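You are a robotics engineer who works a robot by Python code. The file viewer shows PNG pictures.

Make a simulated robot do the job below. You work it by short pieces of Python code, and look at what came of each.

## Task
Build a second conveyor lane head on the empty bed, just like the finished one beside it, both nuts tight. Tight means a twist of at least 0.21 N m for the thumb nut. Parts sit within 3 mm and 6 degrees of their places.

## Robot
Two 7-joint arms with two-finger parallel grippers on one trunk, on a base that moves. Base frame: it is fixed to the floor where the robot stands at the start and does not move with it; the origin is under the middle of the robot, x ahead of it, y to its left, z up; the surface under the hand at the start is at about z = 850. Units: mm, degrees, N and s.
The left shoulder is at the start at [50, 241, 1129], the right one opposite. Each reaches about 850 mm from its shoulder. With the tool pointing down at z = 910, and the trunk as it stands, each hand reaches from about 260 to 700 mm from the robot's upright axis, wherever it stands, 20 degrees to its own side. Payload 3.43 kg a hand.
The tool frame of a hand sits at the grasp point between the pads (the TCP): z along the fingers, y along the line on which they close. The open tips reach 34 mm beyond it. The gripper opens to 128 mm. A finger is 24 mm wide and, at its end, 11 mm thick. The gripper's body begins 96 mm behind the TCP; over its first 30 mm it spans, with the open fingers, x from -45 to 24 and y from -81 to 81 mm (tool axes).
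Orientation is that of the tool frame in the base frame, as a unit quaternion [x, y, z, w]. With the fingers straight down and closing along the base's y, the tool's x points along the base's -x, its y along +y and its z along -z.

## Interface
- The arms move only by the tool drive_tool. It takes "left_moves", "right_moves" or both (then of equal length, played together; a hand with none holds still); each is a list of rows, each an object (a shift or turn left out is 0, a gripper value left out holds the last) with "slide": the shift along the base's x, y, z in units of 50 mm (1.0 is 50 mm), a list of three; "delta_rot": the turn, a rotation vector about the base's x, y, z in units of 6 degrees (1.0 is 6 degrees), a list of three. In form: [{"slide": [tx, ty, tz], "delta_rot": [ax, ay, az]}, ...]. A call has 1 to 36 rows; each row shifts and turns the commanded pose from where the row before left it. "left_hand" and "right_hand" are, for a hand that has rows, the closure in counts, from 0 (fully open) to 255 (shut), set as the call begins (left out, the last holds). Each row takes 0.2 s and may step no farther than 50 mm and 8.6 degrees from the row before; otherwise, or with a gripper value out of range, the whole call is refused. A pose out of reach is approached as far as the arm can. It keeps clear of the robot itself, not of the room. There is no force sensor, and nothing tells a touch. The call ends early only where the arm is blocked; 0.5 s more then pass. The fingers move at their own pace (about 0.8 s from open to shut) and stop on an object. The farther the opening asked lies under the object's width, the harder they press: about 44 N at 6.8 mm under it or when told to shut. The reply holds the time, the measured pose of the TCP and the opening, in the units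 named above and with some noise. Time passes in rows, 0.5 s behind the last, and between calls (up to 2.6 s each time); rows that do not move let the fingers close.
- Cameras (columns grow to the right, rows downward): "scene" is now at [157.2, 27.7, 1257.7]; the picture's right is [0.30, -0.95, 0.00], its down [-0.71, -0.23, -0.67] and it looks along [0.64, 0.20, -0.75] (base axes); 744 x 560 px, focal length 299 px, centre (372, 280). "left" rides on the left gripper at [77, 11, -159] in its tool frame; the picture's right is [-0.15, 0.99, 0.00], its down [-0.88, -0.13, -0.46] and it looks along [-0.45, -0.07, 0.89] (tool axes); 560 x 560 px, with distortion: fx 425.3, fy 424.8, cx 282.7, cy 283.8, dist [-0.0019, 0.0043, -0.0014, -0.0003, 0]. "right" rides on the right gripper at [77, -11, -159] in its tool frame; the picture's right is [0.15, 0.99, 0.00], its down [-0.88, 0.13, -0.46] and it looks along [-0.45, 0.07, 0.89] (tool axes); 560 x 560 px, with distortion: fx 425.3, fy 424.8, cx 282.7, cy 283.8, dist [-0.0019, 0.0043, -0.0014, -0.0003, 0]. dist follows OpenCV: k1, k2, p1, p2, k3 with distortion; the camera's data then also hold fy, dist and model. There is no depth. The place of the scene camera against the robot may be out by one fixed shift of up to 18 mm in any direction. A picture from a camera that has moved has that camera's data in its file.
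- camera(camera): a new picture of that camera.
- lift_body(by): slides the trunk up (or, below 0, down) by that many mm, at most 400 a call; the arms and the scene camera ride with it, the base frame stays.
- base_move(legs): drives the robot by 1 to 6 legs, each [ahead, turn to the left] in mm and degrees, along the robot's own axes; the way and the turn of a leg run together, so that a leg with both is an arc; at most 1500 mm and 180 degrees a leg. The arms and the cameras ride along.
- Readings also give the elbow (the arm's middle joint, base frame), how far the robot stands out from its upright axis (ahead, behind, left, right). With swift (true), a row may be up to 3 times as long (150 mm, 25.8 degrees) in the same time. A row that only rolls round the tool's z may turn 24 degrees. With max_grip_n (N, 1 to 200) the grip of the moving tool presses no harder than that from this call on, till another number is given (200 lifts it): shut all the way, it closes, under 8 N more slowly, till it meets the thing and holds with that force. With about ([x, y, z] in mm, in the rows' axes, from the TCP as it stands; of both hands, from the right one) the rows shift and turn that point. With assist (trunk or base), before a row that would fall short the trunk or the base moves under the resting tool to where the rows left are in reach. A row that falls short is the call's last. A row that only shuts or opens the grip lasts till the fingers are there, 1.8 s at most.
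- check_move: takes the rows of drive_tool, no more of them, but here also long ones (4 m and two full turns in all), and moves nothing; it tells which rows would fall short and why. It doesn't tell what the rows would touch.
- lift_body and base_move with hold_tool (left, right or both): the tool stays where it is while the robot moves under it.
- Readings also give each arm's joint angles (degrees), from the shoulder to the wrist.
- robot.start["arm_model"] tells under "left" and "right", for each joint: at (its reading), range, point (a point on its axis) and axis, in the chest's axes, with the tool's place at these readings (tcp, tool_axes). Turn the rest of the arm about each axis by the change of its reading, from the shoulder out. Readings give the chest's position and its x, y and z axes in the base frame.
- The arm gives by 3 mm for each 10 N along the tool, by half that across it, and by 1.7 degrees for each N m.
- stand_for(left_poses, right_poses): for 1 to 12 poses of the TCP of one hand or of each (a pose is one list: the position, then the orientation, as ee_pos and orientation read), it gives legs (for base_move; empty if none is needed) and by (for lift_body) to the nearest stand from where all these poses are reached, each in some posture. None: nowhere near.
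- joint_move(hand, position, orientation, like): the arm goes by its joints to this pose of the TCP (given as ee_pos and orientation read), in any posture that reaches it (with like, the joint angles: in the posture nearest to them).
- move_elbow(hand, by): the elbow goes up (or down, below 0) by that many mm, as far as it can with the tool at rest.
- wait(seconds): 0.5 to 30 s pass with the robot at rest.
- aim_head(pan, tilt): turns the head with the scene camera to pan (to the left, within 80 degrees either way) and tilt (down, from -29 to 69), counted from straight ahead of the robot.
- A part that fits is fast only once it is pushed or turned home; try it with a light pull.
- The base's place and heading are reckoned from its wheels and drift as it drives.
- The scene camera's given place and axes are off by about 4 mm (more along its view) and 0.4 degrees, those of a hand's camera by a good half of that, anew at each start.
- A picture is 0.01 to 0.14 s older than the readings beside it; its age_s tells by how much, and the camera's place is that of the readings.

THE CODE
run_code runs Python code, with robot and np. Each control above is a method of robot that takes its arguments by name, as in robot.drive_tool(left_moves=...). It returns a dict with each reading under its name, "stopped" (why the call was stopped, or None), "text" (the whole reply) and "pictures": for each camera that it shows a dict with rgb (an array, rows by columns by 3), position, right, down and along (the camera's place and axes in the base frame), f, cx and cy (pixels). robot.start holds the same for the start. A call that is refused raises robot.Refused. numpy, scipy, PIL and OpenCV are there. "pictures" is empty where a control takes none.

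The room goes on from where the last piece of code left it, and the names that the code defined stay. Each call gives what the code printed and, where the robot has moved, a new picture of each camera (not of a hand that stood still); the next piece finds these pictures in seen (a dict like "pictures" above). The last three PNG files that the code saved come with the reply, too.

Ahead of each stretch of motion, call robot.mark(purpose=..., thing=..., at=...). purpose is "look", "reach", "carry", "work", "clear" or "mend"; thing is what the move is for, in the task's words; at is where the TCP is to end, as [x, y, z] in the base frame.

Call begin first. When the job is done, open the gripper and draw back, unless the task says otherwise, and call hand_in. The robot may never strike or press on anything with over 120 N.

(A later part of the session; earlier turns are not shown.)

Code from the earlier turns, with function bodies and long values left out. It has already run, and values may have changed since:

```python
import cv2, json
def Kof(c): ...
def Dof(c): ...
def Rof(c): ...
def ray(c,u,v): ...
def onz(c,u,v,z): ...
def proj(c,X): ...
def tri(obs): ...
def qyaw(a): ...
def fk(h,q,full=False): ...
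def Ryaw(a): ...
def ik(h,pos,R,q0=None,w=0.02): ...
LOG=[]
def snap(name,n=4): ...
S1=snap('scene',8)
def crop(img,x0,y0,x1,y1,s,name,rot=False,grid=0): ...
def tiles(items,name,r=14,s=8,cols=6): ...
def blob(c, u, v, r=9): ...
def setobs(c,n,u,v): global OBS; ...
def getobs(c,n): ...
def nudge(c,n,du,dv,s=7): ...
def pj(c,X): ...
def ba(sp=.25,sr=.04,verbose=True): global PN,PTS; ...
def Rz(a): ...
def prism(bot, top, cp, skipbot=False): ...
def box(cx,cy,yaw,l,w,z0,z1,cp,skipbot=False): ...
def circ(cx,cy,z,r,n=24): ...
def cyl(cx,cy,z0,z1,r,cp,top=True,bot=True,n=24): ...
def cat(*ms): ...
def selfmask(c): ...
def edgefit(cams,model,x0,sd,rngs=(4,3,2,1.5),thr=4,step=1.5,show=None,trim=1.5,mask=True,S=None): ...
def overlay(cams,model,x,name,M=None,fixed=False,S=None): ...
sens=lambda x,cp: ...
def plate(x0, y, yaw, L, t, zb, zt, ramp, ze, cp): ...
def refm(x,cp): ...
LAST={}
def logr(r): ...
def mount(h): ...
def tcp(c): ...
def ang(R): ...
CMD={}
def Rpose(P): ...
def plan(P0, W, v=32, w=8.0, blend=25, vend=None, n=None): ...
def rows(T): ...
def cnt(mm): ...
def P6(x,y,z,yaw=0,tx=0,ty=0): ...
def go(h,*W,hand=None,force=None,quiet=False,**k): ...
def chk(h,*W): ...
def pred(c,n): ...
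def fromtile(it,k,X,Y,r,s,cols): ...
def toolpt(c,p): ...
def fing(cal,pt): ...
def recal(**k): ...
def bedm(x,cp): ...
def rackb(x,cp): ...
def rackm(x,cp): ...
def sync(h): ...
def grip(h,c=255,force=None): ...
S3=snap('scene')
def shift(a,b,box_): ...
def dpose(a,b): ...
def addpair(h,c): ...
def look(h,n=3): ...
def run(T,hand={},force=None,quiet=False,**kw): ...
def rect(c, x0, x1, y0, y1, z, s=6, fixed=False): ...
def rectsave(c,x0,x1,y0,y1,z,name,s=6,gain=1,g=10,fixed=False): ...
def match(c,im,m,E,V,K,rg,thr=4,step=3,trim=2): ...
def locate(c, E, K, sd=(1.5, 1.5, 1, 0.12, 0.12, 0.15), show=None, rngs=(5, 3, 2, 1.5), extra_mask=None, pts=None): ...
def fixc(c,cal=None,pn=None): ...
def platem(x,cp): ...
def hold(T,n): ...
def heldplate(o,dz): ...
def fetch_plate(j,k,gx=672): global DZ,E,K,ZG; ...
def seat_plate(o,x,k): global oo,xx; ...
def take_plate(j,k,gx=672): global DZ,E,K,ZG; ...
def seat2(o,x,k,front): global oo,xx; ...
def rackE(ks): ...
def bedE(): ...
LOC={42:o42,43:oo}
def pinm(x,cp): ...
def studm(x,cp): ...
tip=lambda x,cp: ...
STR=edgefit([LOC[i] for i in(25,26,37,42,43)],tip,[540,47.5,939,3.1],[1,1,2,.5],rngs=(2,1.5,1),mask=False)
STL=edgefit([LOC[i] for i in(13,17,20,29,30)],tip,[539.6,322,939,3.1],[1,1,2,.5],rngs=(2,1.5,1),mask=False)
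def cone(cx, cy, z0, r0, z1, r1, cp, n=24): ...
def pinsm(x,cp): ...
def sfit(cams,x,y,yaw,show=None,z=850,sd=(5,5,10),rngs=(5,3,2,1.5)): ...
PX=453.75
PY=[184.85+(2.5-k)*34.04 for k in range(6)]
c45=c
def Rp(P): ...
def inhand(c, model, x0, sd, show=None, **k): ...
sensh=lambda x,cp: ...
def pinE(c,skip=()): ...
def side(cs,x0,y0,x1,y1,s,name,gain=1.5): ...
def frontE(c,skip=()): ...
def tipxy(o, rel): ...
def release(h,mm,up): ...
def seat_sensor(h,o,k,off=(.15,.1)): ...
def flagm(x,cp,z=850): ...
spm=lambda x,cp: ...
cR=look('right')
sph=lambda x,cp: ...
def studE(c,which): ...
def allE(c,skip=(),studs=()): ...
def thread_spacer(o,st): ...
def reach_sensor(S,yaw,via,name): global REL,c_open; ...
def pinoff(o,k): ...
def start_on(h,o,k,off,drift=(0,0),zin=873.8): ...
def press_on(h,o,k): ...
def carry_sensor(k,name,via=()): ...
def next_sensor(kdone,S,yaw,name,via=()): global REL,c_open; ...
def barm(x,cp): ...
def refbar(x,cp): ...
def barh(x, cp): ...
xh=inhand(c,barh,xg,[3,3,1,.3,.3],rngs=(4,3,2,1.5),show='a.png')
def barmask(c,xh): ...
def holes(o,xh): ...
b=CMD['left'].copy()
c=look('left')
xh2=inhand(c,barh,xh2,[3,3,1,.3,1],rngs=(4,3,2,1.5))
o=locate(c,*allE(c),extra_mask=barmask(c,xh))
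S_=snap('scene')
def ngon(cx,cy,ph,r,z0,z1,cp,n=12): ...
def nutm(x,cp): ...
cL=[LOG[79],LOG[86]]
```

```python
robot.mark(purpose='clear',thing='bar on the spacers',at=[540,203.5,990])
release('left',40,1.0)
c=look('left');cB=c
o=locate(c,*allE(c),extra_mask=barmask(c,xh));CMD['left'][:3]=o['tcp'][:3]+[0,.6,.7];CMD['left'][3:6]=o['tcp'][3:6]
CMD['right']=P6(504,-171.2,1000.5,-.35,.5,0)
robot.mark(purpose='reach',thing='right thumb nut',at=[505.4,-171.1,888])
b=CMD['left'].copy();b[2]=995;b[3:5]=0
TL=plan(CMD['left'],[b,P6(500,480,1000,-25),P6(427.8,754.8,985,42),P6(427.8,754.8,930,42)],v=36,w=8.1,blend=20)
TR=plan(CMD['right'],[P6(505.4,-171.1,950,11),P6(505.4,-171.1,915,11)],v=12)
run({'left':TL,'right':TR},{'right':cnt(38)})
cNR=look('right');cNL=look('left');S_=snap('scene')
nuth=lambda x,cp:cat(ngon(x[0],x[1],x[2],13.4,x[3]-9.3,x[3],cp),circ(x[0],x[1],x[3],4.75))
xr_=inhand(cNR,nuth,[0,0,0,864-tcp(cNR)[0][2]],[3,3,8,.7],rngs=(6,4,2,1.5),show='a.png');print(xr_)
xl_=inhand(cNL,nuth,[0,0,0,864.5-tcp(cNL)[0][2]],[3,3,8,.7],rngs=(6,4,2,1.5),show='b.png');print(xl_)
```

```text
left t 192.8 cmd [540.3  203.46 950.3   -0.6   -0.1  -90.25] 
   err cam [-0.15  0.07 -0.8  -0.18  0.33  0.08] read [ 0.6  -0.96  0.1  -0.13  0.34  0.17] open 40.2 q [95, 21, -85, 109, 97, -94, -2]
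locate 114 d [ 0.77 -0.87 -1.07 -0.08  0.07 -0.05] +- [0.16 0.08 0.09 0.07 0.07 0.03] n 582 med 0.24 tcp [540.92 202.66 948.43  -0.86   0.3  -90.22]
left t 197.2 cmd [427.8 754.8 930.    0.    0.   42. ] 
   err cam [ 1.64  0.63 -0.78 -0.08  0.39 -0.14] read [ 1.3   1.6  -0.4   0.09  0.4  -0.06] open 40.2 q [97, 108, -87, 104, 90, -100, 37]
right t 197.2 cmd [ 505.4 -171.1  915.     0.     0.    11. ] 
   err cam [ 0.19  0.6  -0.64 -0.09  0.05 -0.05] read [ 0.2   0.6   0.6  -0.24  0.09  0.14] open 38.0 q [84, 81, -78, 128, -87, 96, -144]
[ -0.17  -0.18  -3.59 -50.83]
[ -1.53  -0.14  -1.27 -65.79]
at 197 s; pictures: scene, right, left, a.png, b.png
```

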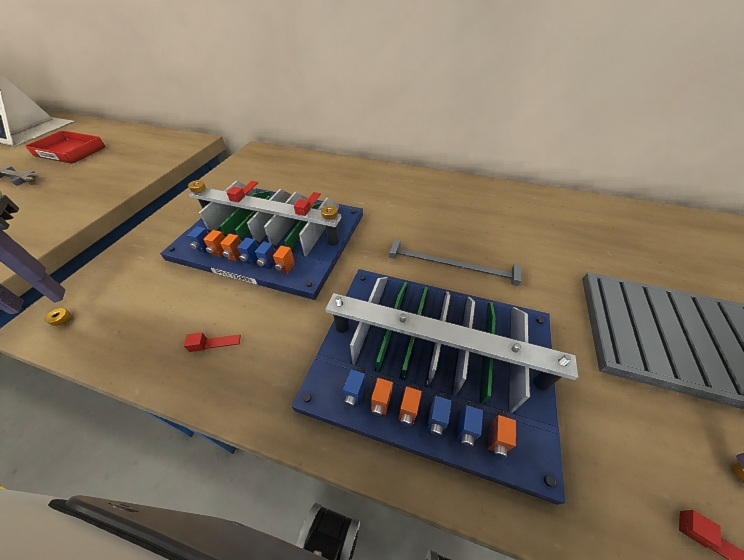

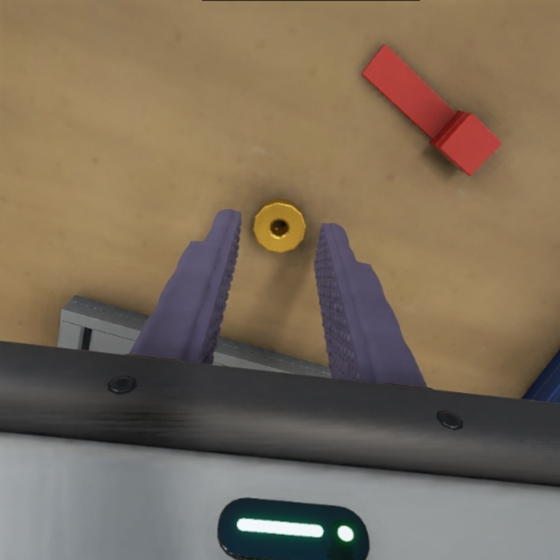

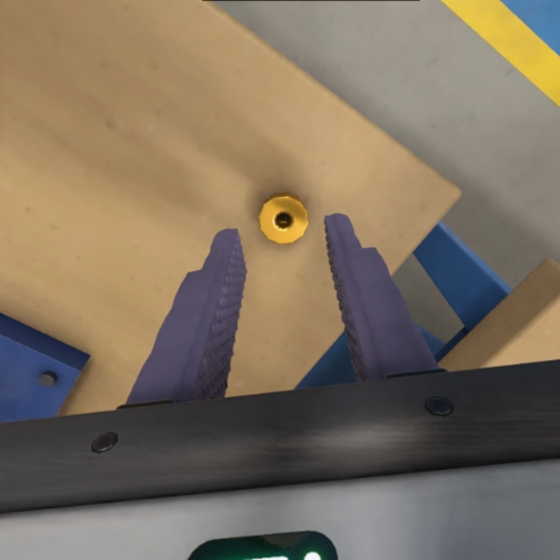

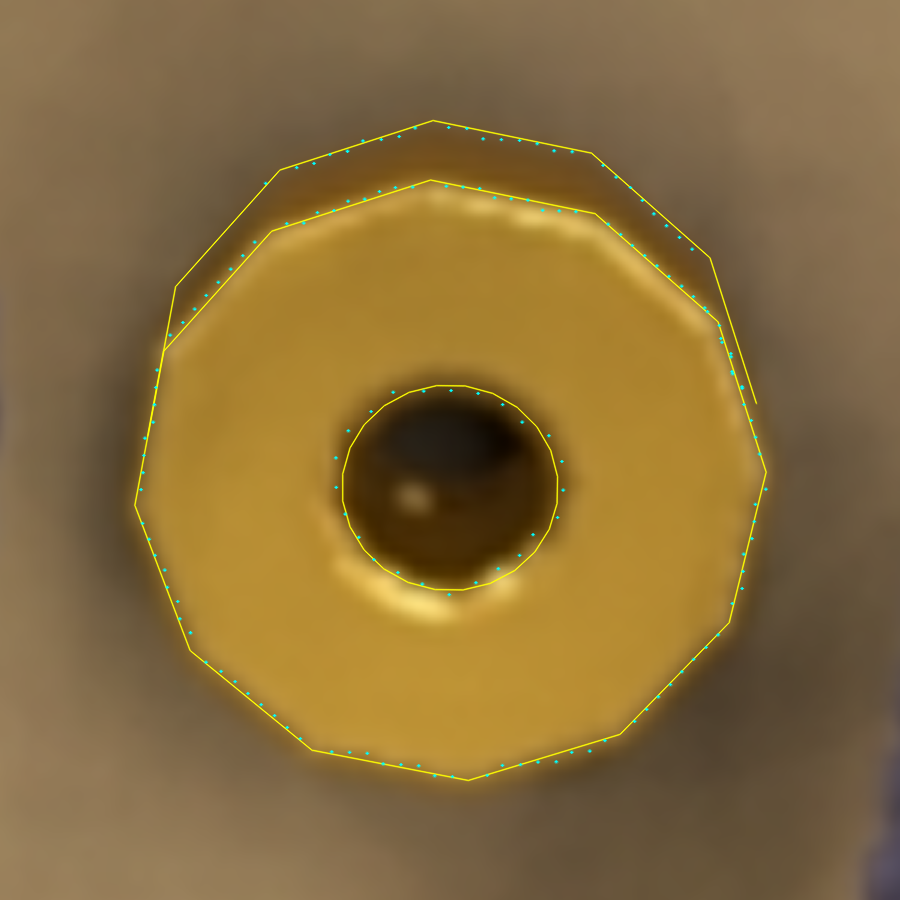

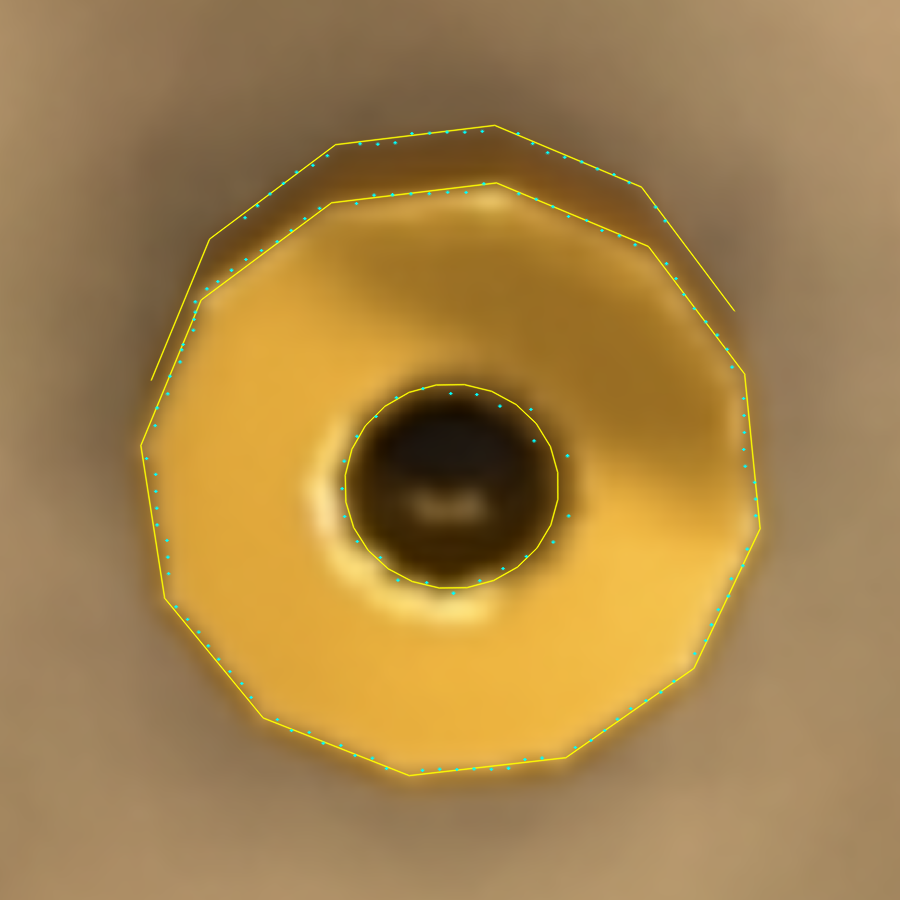

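```python
b=CMD['right']+[0,0,0,.1,0,-3.5];b[2]=887.7
go('right',b,v=10)
c_open=look('right');x0=inhand(c_open,nuth,[0,0,0,-23.7],[3,3,8,.7],rngs=(5,3,2,1.5));print(x0)
assert abs(x0[0])<1.5 and abs(x0[1])<2
grip('right',255,force=20)
cg=look('right');xg=inhand(cg,nuth,x0,[2,2,8,.2],rngs=(3,2,1.5),mask=False,show='a.png');print(xg)
b=CMD['right'].copy();b[2]=960
chk('right',b,P6(540,47.5,1000,62),P6(540,47.5,975,62),P6(540,47.5,972,-268),P6(540,47.5,964,62),P6(540,47.5,964,-268))
print(LAST['r']['text'])
```

```text
right t 198.4 cmd [ 505.4 -171.1  887.7    0.1    0.     7.5] 
   err cam [ 2.13 -0.09 -1.02 -0.21  0.26  0.01] read [-0.5  -0.4  -1.7  -0.34  0.21 -0.05] open 38.0 q [80, 81, -80, 128, -91, 91, -141]
[ -0.51   0.61  -0.59 -22.48]
right t 199.5 cmd [ 505.4 -171.1  887.7    0.1    0.     7.5] 
   err cam [ 2.   -0.07 -1.13 -0.2   0.26 -0.  ] read [-0.6  -0.3  -1.8  -0.34  0.21 -0.05] open 26.4 q [80, 81, -80, 128, -91, 91, -141]
[ -0.2   -0.36  -1.2  -22.39]
every row is in reach
time_s: 199.5
left_ee_pos: [429.3, 756.3, 930.1]
left_orientation: [-0.358, 0.934, 0.002, -0.002]
left_opening: 40.2
left_joint angles: [96.6, 108.5, -87.1, 103.8, 90.1, -99.7, 37.0]
left_elbow: [135.1, 711.1, 1117.9]
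right_ee_pos: [504.8, -171.4, 885.9]
right_orientation: [-0.065, 0.998, -0.002, -0.002]
right_opening: 26.4
right_joint angles: [80.5, 81.0, -80.4, 127.9, -91.0, 91.4, -140.6]
right_elbow: [287.7, -373.0, 1117.0]
right joints allow a turn about the tool's z of: [310.0, -30.0]
trunk travel left (down, up): [-300.0, 101.0]
robot x, y, heading: [168.7, 170.7, 0.3]
stands out: [386.0, 280.0, 650.0, 608.0]
chest position: [167.1, 167.2, 1125.6]
chest axes: [[1.0, 0.0035, 0.0], [-0.0035, 1.0, 0.0], [0.0, 0.0, 1.0]]
head pan, tilt: [17.6, 48.2]
at 200 s; pictures: scene, right, a.png
```

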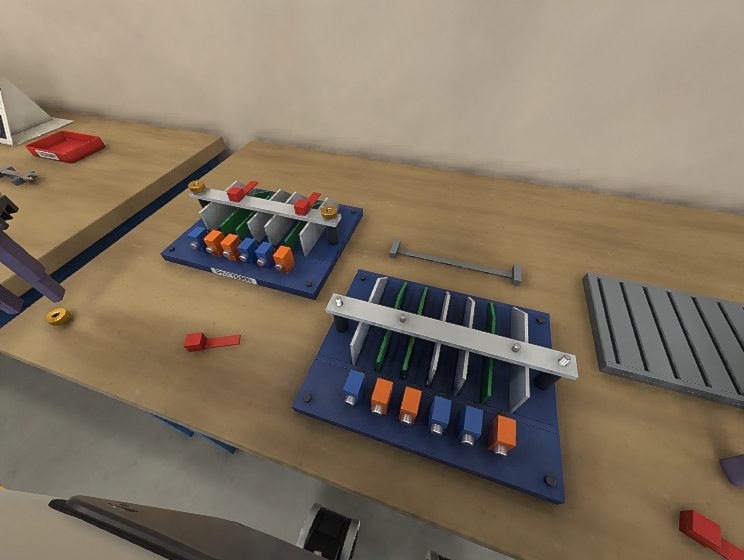

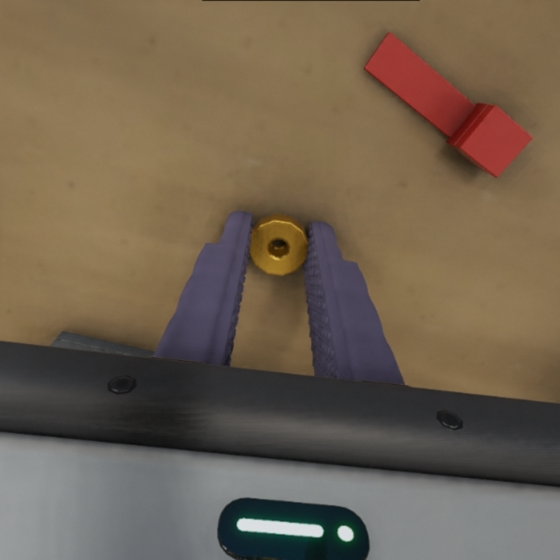

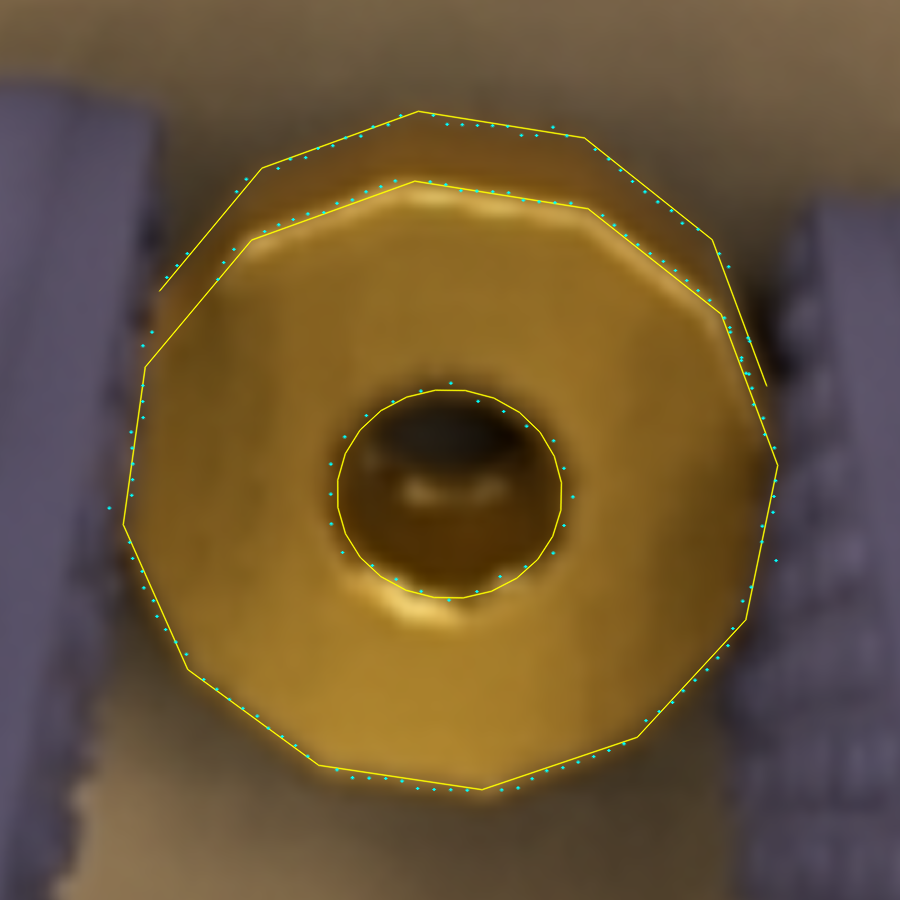

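```python
NREL=np.array([xg[0],xg[1],xg[3]-14.5])
def occl(c):
    m=np.zeros((560,560),np.uint8);f=fixc(c,pn=np.zeros(6))
    def hull(pts):
        pts=np.array(pts,float);pts=pts[((pts-f['position'])@f['_R'][:,2])>60]
        if len(pts)>2:cv2.fillConvexPoly(m,cv2.convexHull(np.clip(pj(f,pts),-3000,3000).astype(np.int32)),1)
    ys=np.linspace(29,341,14)
    for y0,y1 in zip(ys[:-1],ys[1:]):hull([[x,y,z] for x in(524,557) for y in(y0,y1) for z in(916,927)])
    for s in(STL,STR):hull([[s[0]+a,s[1]+b,z] for a in(-12,12) for b in(-12,12) for z in(866,918)])
    p=tcp(c)[0];hull([p+[a,b,z] for a in(-16,16) for b in(-16,16) for z in(-37,-20)])
    return m>0
def topE(c):
    E,K=bedE();E=list(E);cp=fixc(c)['position']
    for k in range(6):
        e,v=box(PX-.4,PY[k],0,25.8,17.8,868,905.5,cp)
        for a,b in e:
            if a[2]>905 and b[2]>905:E.append(np.array([a,b]));K.append(0)
    return np.array(E),K
def loc2(c,show=None): return locate(c,*topE(c),extra_mask=occl(c),show=show)
m=LAST['right']['m'];CMD['right'][:3]=m[:3];CMD['right'][3:5]=m[3:5]
robot.mark(purpose='carry',thing='thumb nut onto the right stud',at=[540,47.5,973])
b=CMD['right'].copy();b[2]=965;b[3:5]=0
T=plan(CMD['right'],[b,P6(530,-20,998,50),P6(540,47.5,998,60),P6(540,47.5,984,60)],v=26,blend=18)
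T=np.r_[T,[P6(540,47.5,981.5,60),P6(540,47.5,980,60),P6(540,47.5,979.5,60)]];run({'right':T})
c=look('right');o=loc2(c,'b.png');print(tipxy(o,NREL)-[STR[0],STR[1],0])
print(inhand(c,nuth,xg,[2,2,8,.2],rngs=(3,2,1.5),mask=False,show='a.png'));print(LAST['r']['text'])
```

```text
right t 203.1 cmd [540.   47.5 979.5   0.    0.   60. ] 
   err cam [-1.48  0.17  1.01  0.09 -0.07  0.14] read [-1.9   1.6   1.9   0.11 -0.2  -0.16] open 26.4 q [94, 36, -78, 117, -80, 101, -158]
locate 120 d [-0.27 -0.24  1.27  0.09  0.04 -0.18] +- [0.2  0.16 0.21 0.08 0.08 0.04] n 612 med 0.29 tcp [538.24  47.43 981.78   0.18  -0.03  59.97]
[ -1.48  -0.33 944.9 ]
[ -0.23  -0.36   0.16 -22.28]
time_s: 203.1
left_ee_pos: [428.3, 755.3, 930.4]
left_orientation: [-0.358, 0.934, 0.002, -0.002]
left_opening: 40.2
left_joint angles: [99.1, 108.6, -89.8, 103.8, 89.2, -99.6, 36.9]
left_elbow: [136.5, 712.0, 1116.8]
right_ee_pos: [538.1, 49.1, 981.4]
right_orientation: [-0.499, 0.867, 0.0, 0.002]
right_opening: 26.4
right_joint angles: [94.5, 36.5, -78.1, 117.3, -80.1, 101.1, -157.7]
right_elbow: [478.9, -242.4, 1154.2]
right joints allow a turn about the tool's z of: [360.0, -10.0]
trunk travel left (down, up): [-300.0, 101.0]
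robot x, y, heading: [168.7, 170.7, 0.3]
stands out: [438.0, 280.0, 651.0, 473.0]
chest position: [168.0, 168.8, 1130.6]
chest axes: [[1.0, 0.0035, 0.0], [-0.0035, 1.0, 0.0001], [0.0, -0.0001, 1.0]]
head pan, tilt: [17.6, 48.2]
at 203 s; pictures: scene, right, b.png, a.png
```

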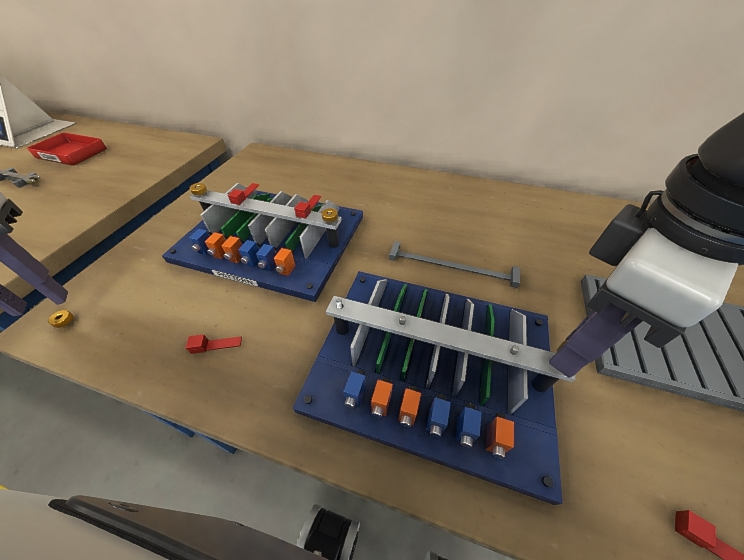

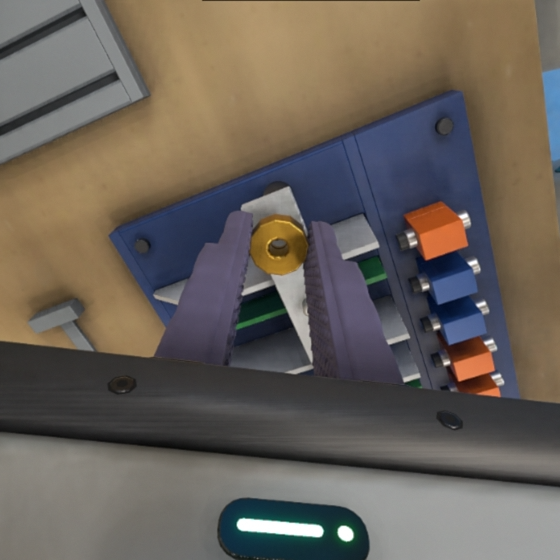

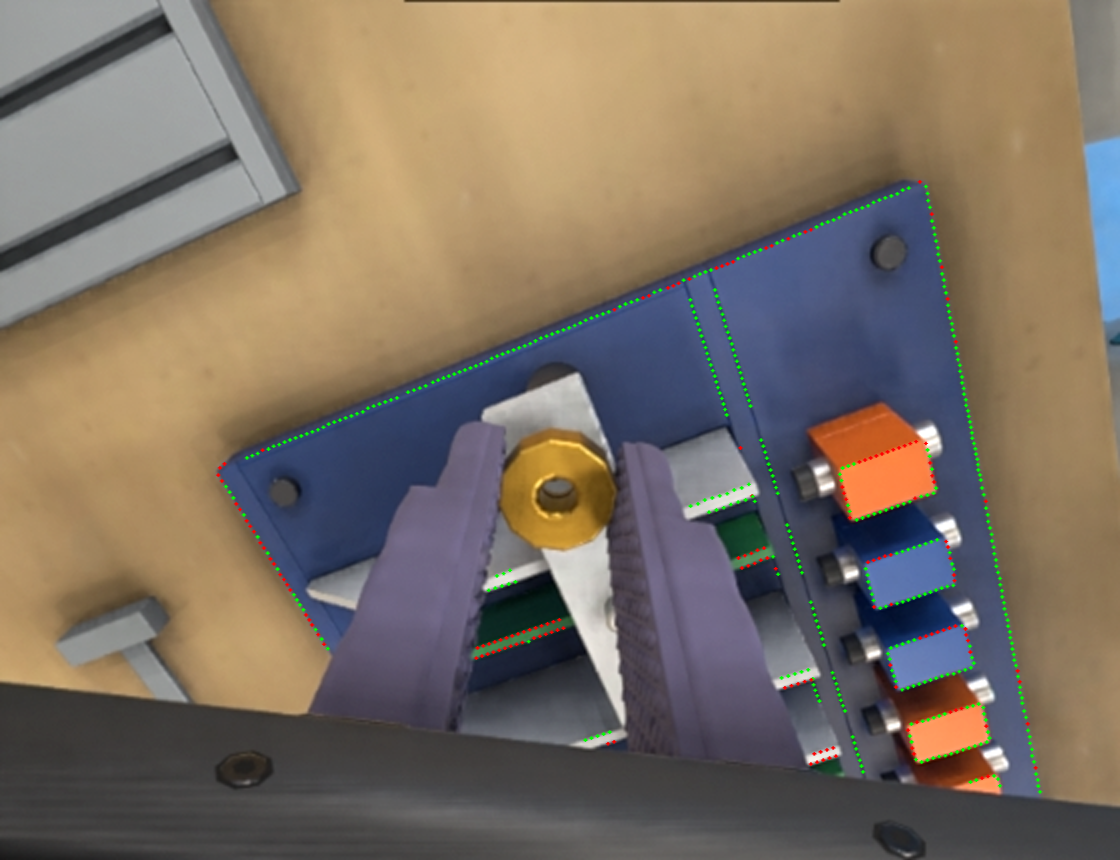

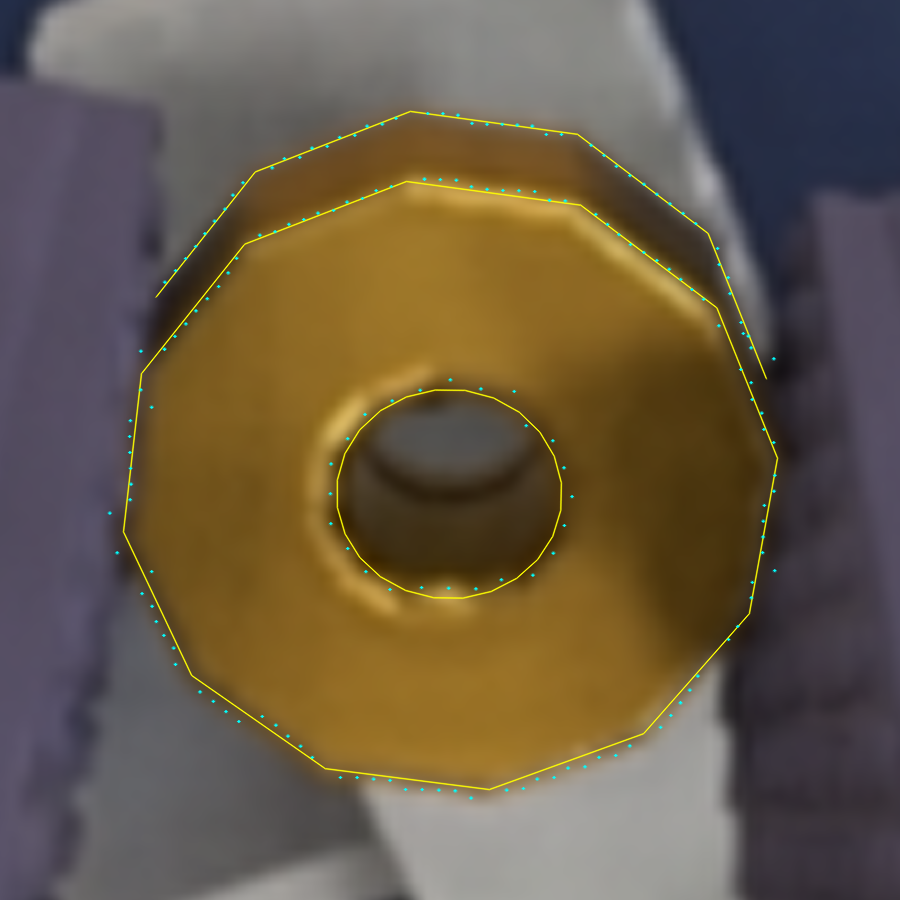

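```python
b=CMD['right']+[1.3,.3,0,-.15,0,0]
run({'right':np.r_[[CMD['right']],[b+[0,0,-1.5,0,0,0]],plan(b+[0,0,-1.5,0,0,0],[b+[0,0,-10.5,0,0,0]],v=3)[1:]]})
def nutstate(h,st,show='a.png'):
    c=look(h);o=loc2(c);x=inhand(c,nuth,xg,[2,2,8,.5],rngs=(4,2,1.5),mask=False,show=show)
    p=tipxy(o,[x[0],x[1],x[3]]);print('nut in hand',x,' top',p-[st[0],st[1],0],' tcp-cmd',o['tcp']-CMD[h]);return o,x,p
o,x,p=nutstate('right',STR)
```

```text
right t 204.4 cmd [541.3   47.8  969.    -0.15   0.    60.  ] 
   err cam [-1.81  0.36  1.1   0.32 -0.03  0.08] read [ 0.2   0.7   2.    0.26 -0.2  -0.16] open 26.4 q [93, 37, -79, 117, -82, 100, -158]
locate 121 d [ 0.58 -0.69  1.81  0.03 -0.05 -0.14] +- [0.18 0.14 0.23 0.08 0.08 0.04] n 605 med 0.29 tcp [540.07  47.47 971.91   0.2   -0.08  59.94]
nut in hand [ -0.38  -0.43  -0.23 -21.79]  top [  0.33  -0.53 950.12]  tcp-cmd [-1.23 -0.33  2.91  0.35 -0.08 -0.06]
at 204 s; pictures: scene, right, a.png
```

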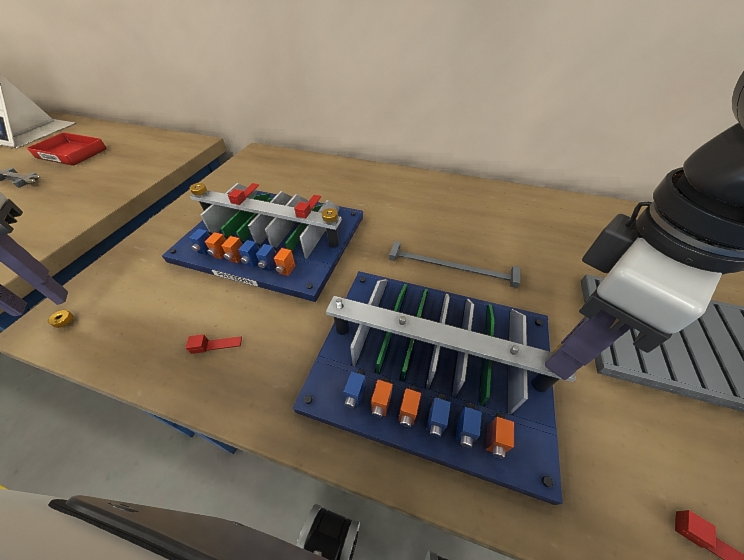

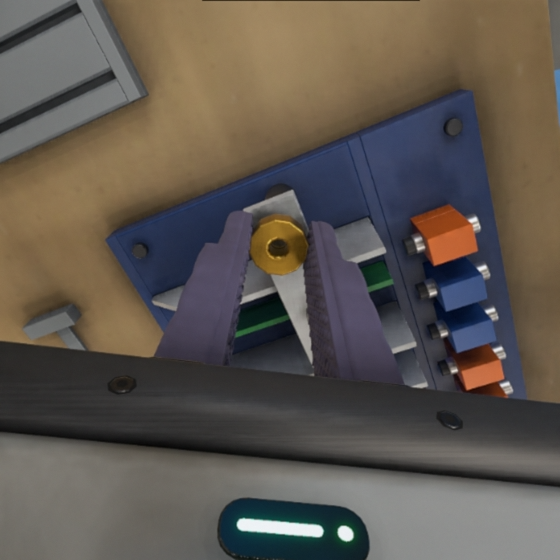

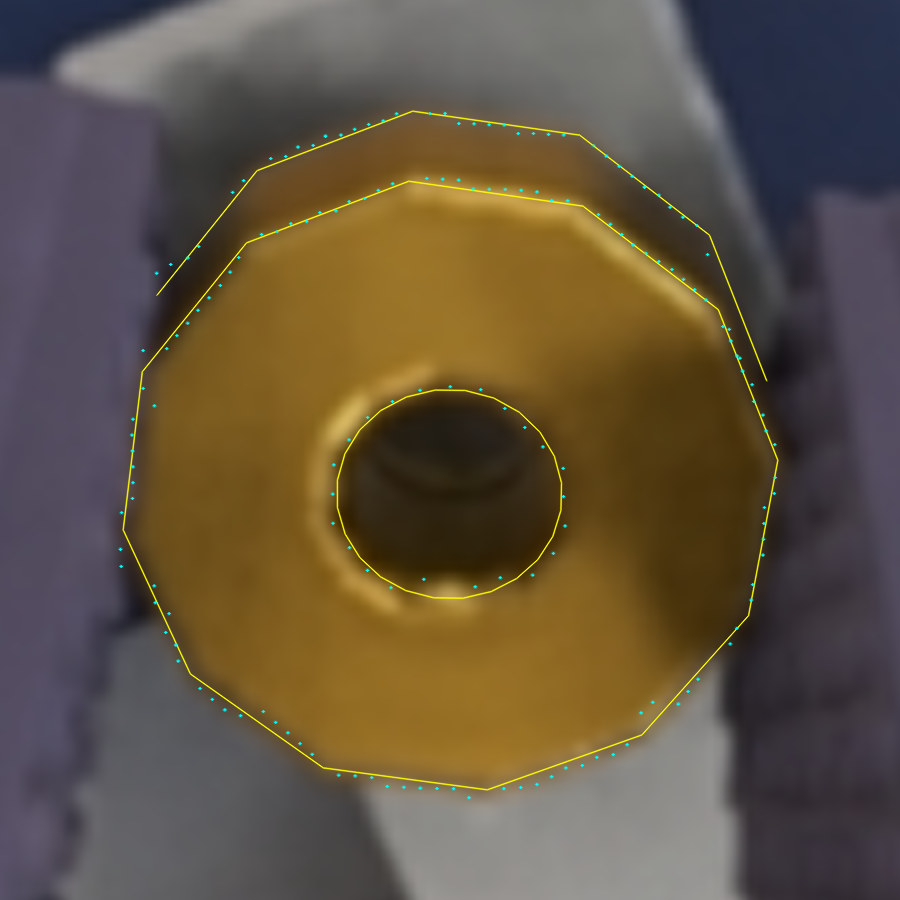

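```python
import inspect
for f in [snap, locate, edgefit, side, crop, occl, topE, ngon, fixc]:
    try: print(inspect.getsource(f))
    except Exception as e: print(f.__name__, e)
o,x,p=nutstate('right',STR)
c=LOG[-1]
from PIL import Image
Image.fromarray(c['rgb'].astype(np.uint8)).resize((1120,1120),Image.LANCZOS).save('b.png')
```

```text
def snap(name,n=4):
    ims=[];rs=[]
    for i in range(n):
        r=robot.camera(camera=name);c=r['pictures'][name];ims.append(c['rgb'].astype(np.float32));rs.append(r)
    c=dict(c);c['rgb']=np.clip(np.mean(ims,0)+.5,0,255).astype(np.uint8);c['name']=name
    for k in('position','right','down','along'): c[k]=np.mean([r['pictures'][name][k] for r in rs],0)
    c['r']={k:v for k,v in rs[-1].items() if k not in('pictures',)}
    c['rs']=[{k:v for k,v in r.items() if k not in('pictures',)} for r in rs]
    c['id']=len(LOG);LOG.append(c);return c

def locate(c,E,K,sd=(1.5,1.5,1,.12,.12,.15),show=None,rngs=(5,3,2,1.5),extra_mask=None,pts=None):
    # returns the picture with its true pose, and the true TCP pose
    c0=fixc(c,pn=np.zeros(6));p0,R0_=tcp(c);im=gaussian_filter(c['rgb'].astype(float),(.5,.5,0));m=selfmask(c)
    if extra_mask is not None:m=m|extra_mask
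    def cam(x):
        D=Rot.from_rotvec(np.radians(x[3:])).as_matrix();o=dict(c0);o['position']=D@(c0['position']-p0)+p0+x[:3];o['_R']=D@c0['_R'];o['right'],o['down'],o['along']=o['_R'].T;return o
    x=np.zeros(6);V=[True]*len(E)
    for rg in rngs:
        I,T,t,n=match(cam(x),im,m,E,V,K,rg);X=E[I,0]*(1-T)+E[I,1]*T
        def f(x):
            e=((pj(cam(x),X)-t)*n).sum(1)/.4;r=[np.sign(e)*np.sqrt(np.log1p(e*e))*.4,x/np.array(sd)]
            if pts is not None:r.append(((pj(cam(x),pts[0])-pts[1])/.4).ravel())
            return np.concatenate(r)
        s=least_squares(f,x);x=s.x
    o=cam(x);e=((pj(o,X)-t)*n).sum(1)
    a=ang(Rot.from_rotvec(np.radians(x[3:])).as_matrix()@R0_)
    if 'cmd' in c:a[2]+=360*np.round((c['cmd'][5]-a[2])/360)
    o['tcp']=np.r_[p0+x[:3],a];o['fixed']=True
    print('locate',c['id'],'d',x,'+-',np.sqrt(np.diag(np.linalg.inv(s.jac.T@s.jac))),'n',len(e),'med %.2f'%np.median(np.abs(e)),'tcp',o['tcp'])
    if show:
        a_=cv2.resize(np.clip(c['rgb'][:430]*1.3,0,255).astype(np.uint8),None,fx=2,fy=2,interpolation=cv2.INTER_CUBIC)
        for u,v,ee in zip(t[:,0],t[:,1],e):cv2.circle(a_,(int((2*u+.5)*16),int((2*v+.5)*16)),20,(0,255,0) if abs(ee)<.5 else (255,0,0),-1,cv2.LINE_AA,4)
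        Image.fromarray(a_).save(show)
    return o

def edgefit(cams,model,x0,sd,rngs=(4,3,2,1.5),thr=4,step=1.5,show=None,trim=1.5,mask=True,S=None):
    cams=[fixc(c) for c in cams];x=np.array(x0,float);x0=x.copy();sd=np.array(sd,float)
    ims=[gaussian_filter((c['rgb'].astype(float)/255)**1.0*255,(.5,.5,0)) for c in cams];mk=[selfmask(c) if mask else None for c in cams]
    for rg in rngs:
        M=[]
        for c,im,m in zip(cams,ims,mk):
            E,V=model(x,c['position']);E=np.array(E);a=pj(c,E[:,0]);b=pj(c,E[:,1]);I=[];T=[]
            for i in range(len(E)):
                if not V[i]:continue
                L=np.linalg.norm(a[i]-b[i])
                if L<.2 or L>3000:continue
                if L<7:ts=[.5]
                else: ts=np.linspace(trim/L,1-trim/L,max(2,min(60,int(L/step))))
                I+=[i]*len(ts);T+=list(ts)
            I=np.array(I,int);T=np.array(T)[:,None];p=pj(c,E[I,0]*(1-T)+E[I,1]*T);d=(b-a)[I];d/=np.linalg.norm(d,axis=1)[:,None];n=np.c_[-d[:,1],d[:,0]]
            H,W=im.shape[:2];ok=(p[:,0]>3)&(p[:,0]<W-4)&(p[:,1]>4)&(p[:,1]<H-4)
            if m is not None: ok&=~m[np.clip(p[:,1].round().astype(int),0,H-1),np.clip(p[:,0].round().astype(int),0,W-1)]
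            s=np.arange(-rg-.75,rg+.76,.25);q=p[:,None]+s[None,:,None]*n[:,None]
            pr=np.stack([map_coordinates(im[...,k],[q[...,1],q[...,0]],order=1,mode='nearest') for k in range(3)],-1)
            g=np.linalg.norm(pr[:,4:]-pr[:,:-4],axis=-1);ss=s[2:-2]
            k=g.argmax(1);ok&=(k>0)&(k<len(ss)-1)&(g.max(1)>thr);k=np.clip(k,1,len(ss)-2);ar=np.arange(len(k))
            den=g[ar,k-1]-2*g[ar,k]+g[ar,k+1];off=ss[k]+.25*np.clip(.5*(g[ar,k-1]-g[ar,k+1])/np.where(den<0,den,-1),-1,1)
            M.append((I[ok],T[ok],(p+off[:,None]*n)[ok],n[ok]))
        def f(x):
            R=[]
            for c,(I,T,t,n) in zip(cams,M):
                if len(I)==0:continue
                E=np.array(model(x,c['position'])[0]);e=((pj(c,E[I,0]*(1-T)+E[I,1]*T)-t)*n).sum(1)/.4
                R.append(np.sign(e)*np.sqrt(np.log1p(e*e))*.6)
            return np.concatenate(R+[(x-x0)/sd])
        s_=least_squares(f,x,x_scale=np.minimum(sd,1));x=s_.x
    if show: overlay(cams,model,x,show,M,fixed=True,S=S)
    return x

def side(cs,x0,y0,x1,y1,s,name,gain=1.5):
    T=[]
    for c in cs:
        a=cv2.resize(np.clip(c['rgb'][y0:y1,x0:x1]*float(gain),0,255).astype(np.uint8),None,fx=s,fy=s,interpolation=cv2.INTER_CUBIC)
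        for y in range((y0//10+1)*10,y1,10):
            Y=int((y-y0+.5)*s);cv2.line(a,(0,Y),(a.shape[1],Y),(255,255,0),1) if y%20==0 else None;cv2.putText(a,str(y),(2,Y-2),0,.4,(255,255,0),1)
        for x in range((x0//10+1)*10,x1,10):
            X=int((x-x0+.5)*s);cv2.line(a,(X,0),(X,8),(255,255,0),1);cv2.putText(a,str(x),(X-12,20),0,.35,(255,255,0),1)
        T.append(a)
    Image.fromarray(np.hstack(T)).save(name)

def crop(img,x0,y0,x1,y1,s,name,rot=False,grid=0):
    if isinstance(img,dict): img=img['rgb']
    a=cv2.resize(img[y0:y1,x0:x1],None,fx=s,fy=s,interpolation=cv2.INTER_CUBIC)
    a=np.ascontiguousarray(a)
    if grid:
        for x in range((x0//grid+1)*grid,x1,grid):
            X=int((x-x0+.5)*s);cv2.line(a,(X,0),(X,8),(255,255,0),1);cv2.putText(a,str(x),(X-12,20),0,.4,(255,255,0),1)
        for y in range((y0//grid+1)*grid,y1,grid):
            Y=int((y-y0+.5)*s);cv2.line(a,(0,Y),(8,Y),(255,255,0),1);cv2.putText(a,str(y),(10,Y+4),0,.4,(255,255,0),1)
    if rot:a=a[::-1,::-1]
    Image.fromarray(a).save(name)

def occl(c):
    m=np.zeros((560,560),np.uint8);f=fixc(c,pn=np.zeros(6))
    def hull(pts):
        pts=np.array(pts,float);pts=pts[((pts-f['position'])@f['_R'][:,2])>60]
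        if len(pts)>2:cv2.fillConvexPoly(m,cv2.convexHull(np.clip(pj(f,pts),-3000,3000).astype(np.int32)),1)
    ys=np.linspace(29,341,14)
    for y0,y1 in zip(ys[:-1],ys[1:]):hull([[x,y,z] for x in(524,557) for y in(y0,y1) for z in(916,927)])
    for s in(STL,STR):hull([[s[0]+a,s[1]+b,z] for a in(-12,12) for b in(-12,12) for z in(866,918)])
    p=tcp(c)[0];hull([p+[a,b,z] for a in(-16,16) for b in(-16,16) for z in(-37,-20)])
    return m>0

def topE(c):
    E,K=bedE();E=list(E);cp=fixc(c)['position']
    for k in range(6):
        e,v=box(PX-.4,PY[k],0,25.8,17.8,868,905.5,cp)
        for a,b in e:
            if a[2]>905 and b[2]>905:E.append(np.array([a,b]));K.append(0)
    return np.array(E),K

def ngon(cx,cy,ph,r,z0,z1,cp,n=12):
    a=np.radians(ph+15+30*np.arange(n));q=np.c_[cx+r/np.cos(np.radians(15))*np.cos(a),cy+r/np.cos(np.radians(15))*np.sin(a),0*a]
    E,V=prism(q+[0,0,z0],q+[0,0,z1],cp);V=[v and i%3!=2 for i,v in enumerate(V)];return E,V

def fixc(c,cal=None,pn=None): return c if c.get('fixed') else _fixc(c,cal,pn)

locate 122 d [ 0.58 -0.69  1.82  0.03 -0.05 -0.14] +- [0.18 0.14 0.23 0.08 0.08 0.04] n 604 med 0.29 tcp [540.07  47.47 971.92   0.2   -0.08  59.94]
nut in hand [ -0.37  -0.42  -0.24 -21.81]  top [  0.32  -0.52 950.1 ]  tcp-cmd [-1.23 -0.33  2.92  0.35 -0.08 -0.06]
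at 204 s; pictures: a.png, b.png
```

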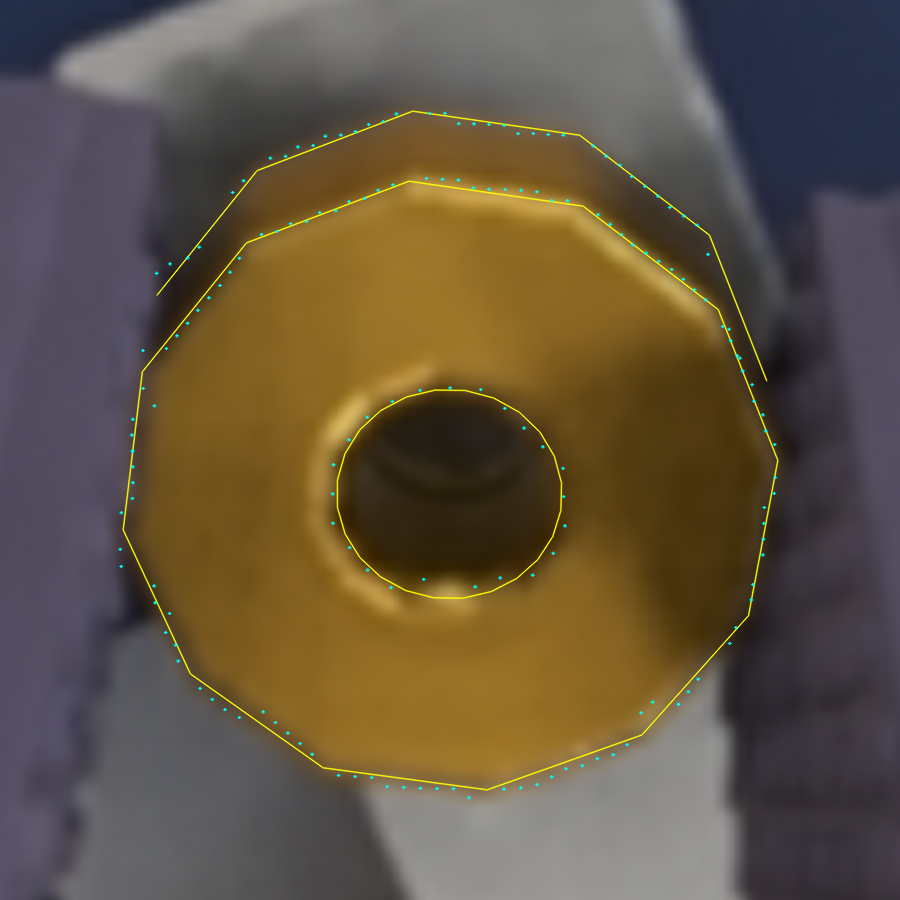

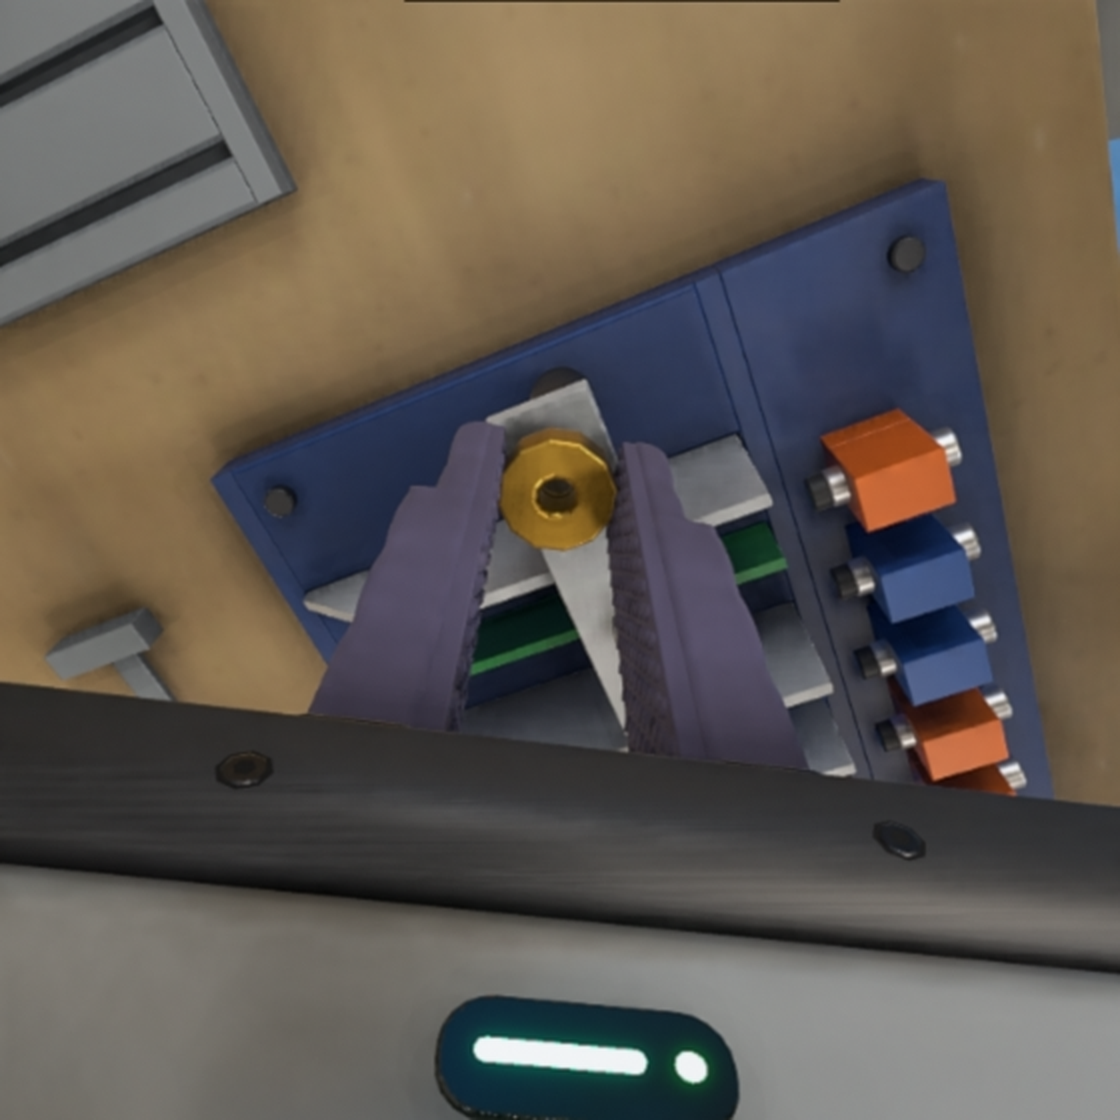

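```python
robot.mark(purpose='work',thing='right thumb nut',at=[540,47.5,962.5])
P0=CMD['right'].copy()
T=np.array([P0,P0+[-.1,.2,-1.2,0,0,0],P0+[-.2,.4,-2.4,0,0,0]])
run({'right':T})
o,x,p=nutstate('right',STR)
```

```text
right t 205.1 cmd [541.1   48.2  966.6   -0.15   0.    60.  ] 
   err cam [-1.59  0.55  0.22  0.04  0.03  0.02] read [-2.6   1.2   1.1   0.15  0.    0.  ] open 26.5 q [93, 36, -79, 118, -82, 100, -158]
locate 123 d [ 0.21 -0.77  1.52  0.12  0.01 -0.1 ] +- [0.18 0.14 0.2  0.08 0.08 0.04] n 602 med 0.32 tcp [539.72  47.98 968.34   0.01   0.04  59.92]
nut in hand [ -0.42  -0.37   0.24 -21.94]  top [ -0.14  -0.09 946.4 ]  tcp-cmd [-1.38 -0.22  1.74  0.16  0.04 -0.08]
at 205 s; pictures: scene, right, a.png
```

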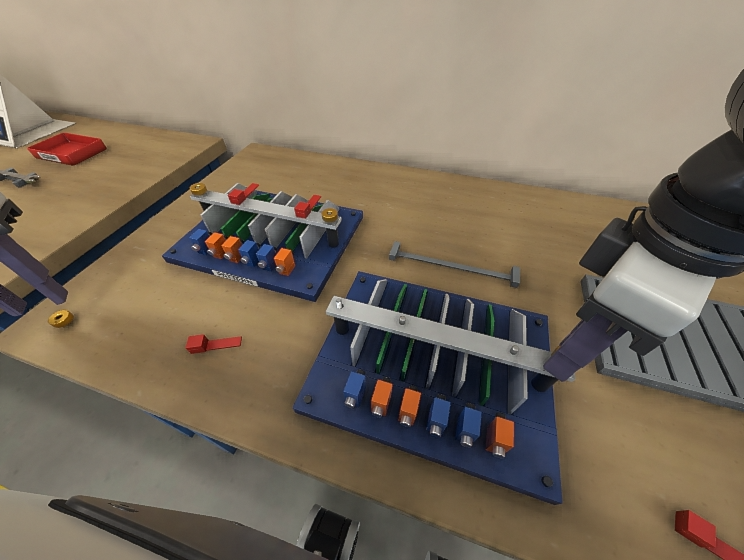

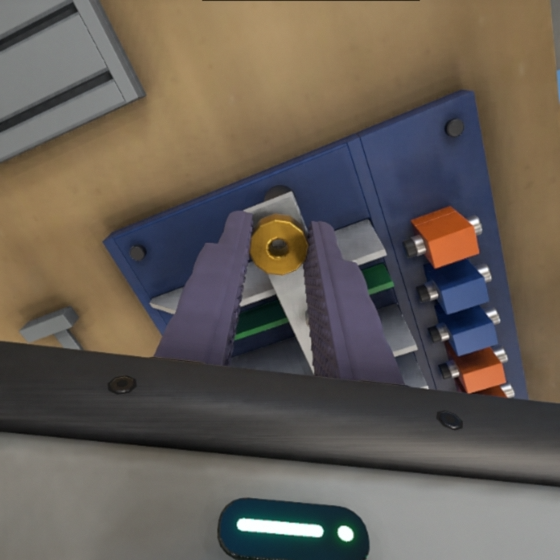

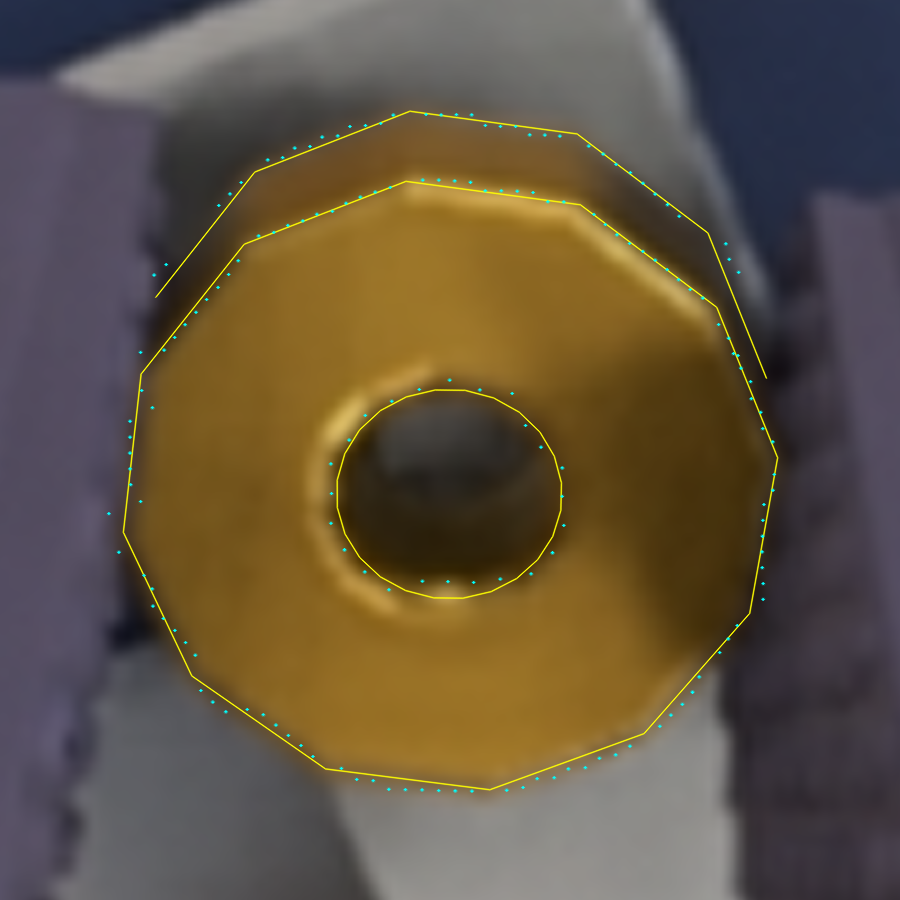

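```python
P0=CMD['right'].copy()
T=np.array([P0,P0+[0,0,-1.3,0,0,0],P0+[0,0,-2.6,0,0,0]])
run({'right':T})
o,x,p=nutstate('right',STR)
```

```text
right t 205.6 cmd [541.1   48.2  964.    -0.15   0.    60.  ] 
   err cam [-1.64  0.51  2.75  0.05  0.03  0.04] read [-2.6   1.2   3.7   0.11 -0.16  0.1 ] open 26.4 q [93, 36, -79, 118, -82, 100, -158]
locate 124 d [ 0.13 -1.12  1.39  0.07 -0.06 -0.09] +- [0.18 0.14 0.23 0.08 0.08 0.04] n 601 med 0.29 tcp [539.6   47.58 968.14  -0.02  -0.03  59.96]
nut in hand [ -0.51  -0.43   0.52 -21.98]  top [ -0.23  -0.61 946.16]  tcp-cmd [-1.5  -0.62  4.14  0.13 -0.03 -0.04]
at 206 s; pictures: scene, a.png
```

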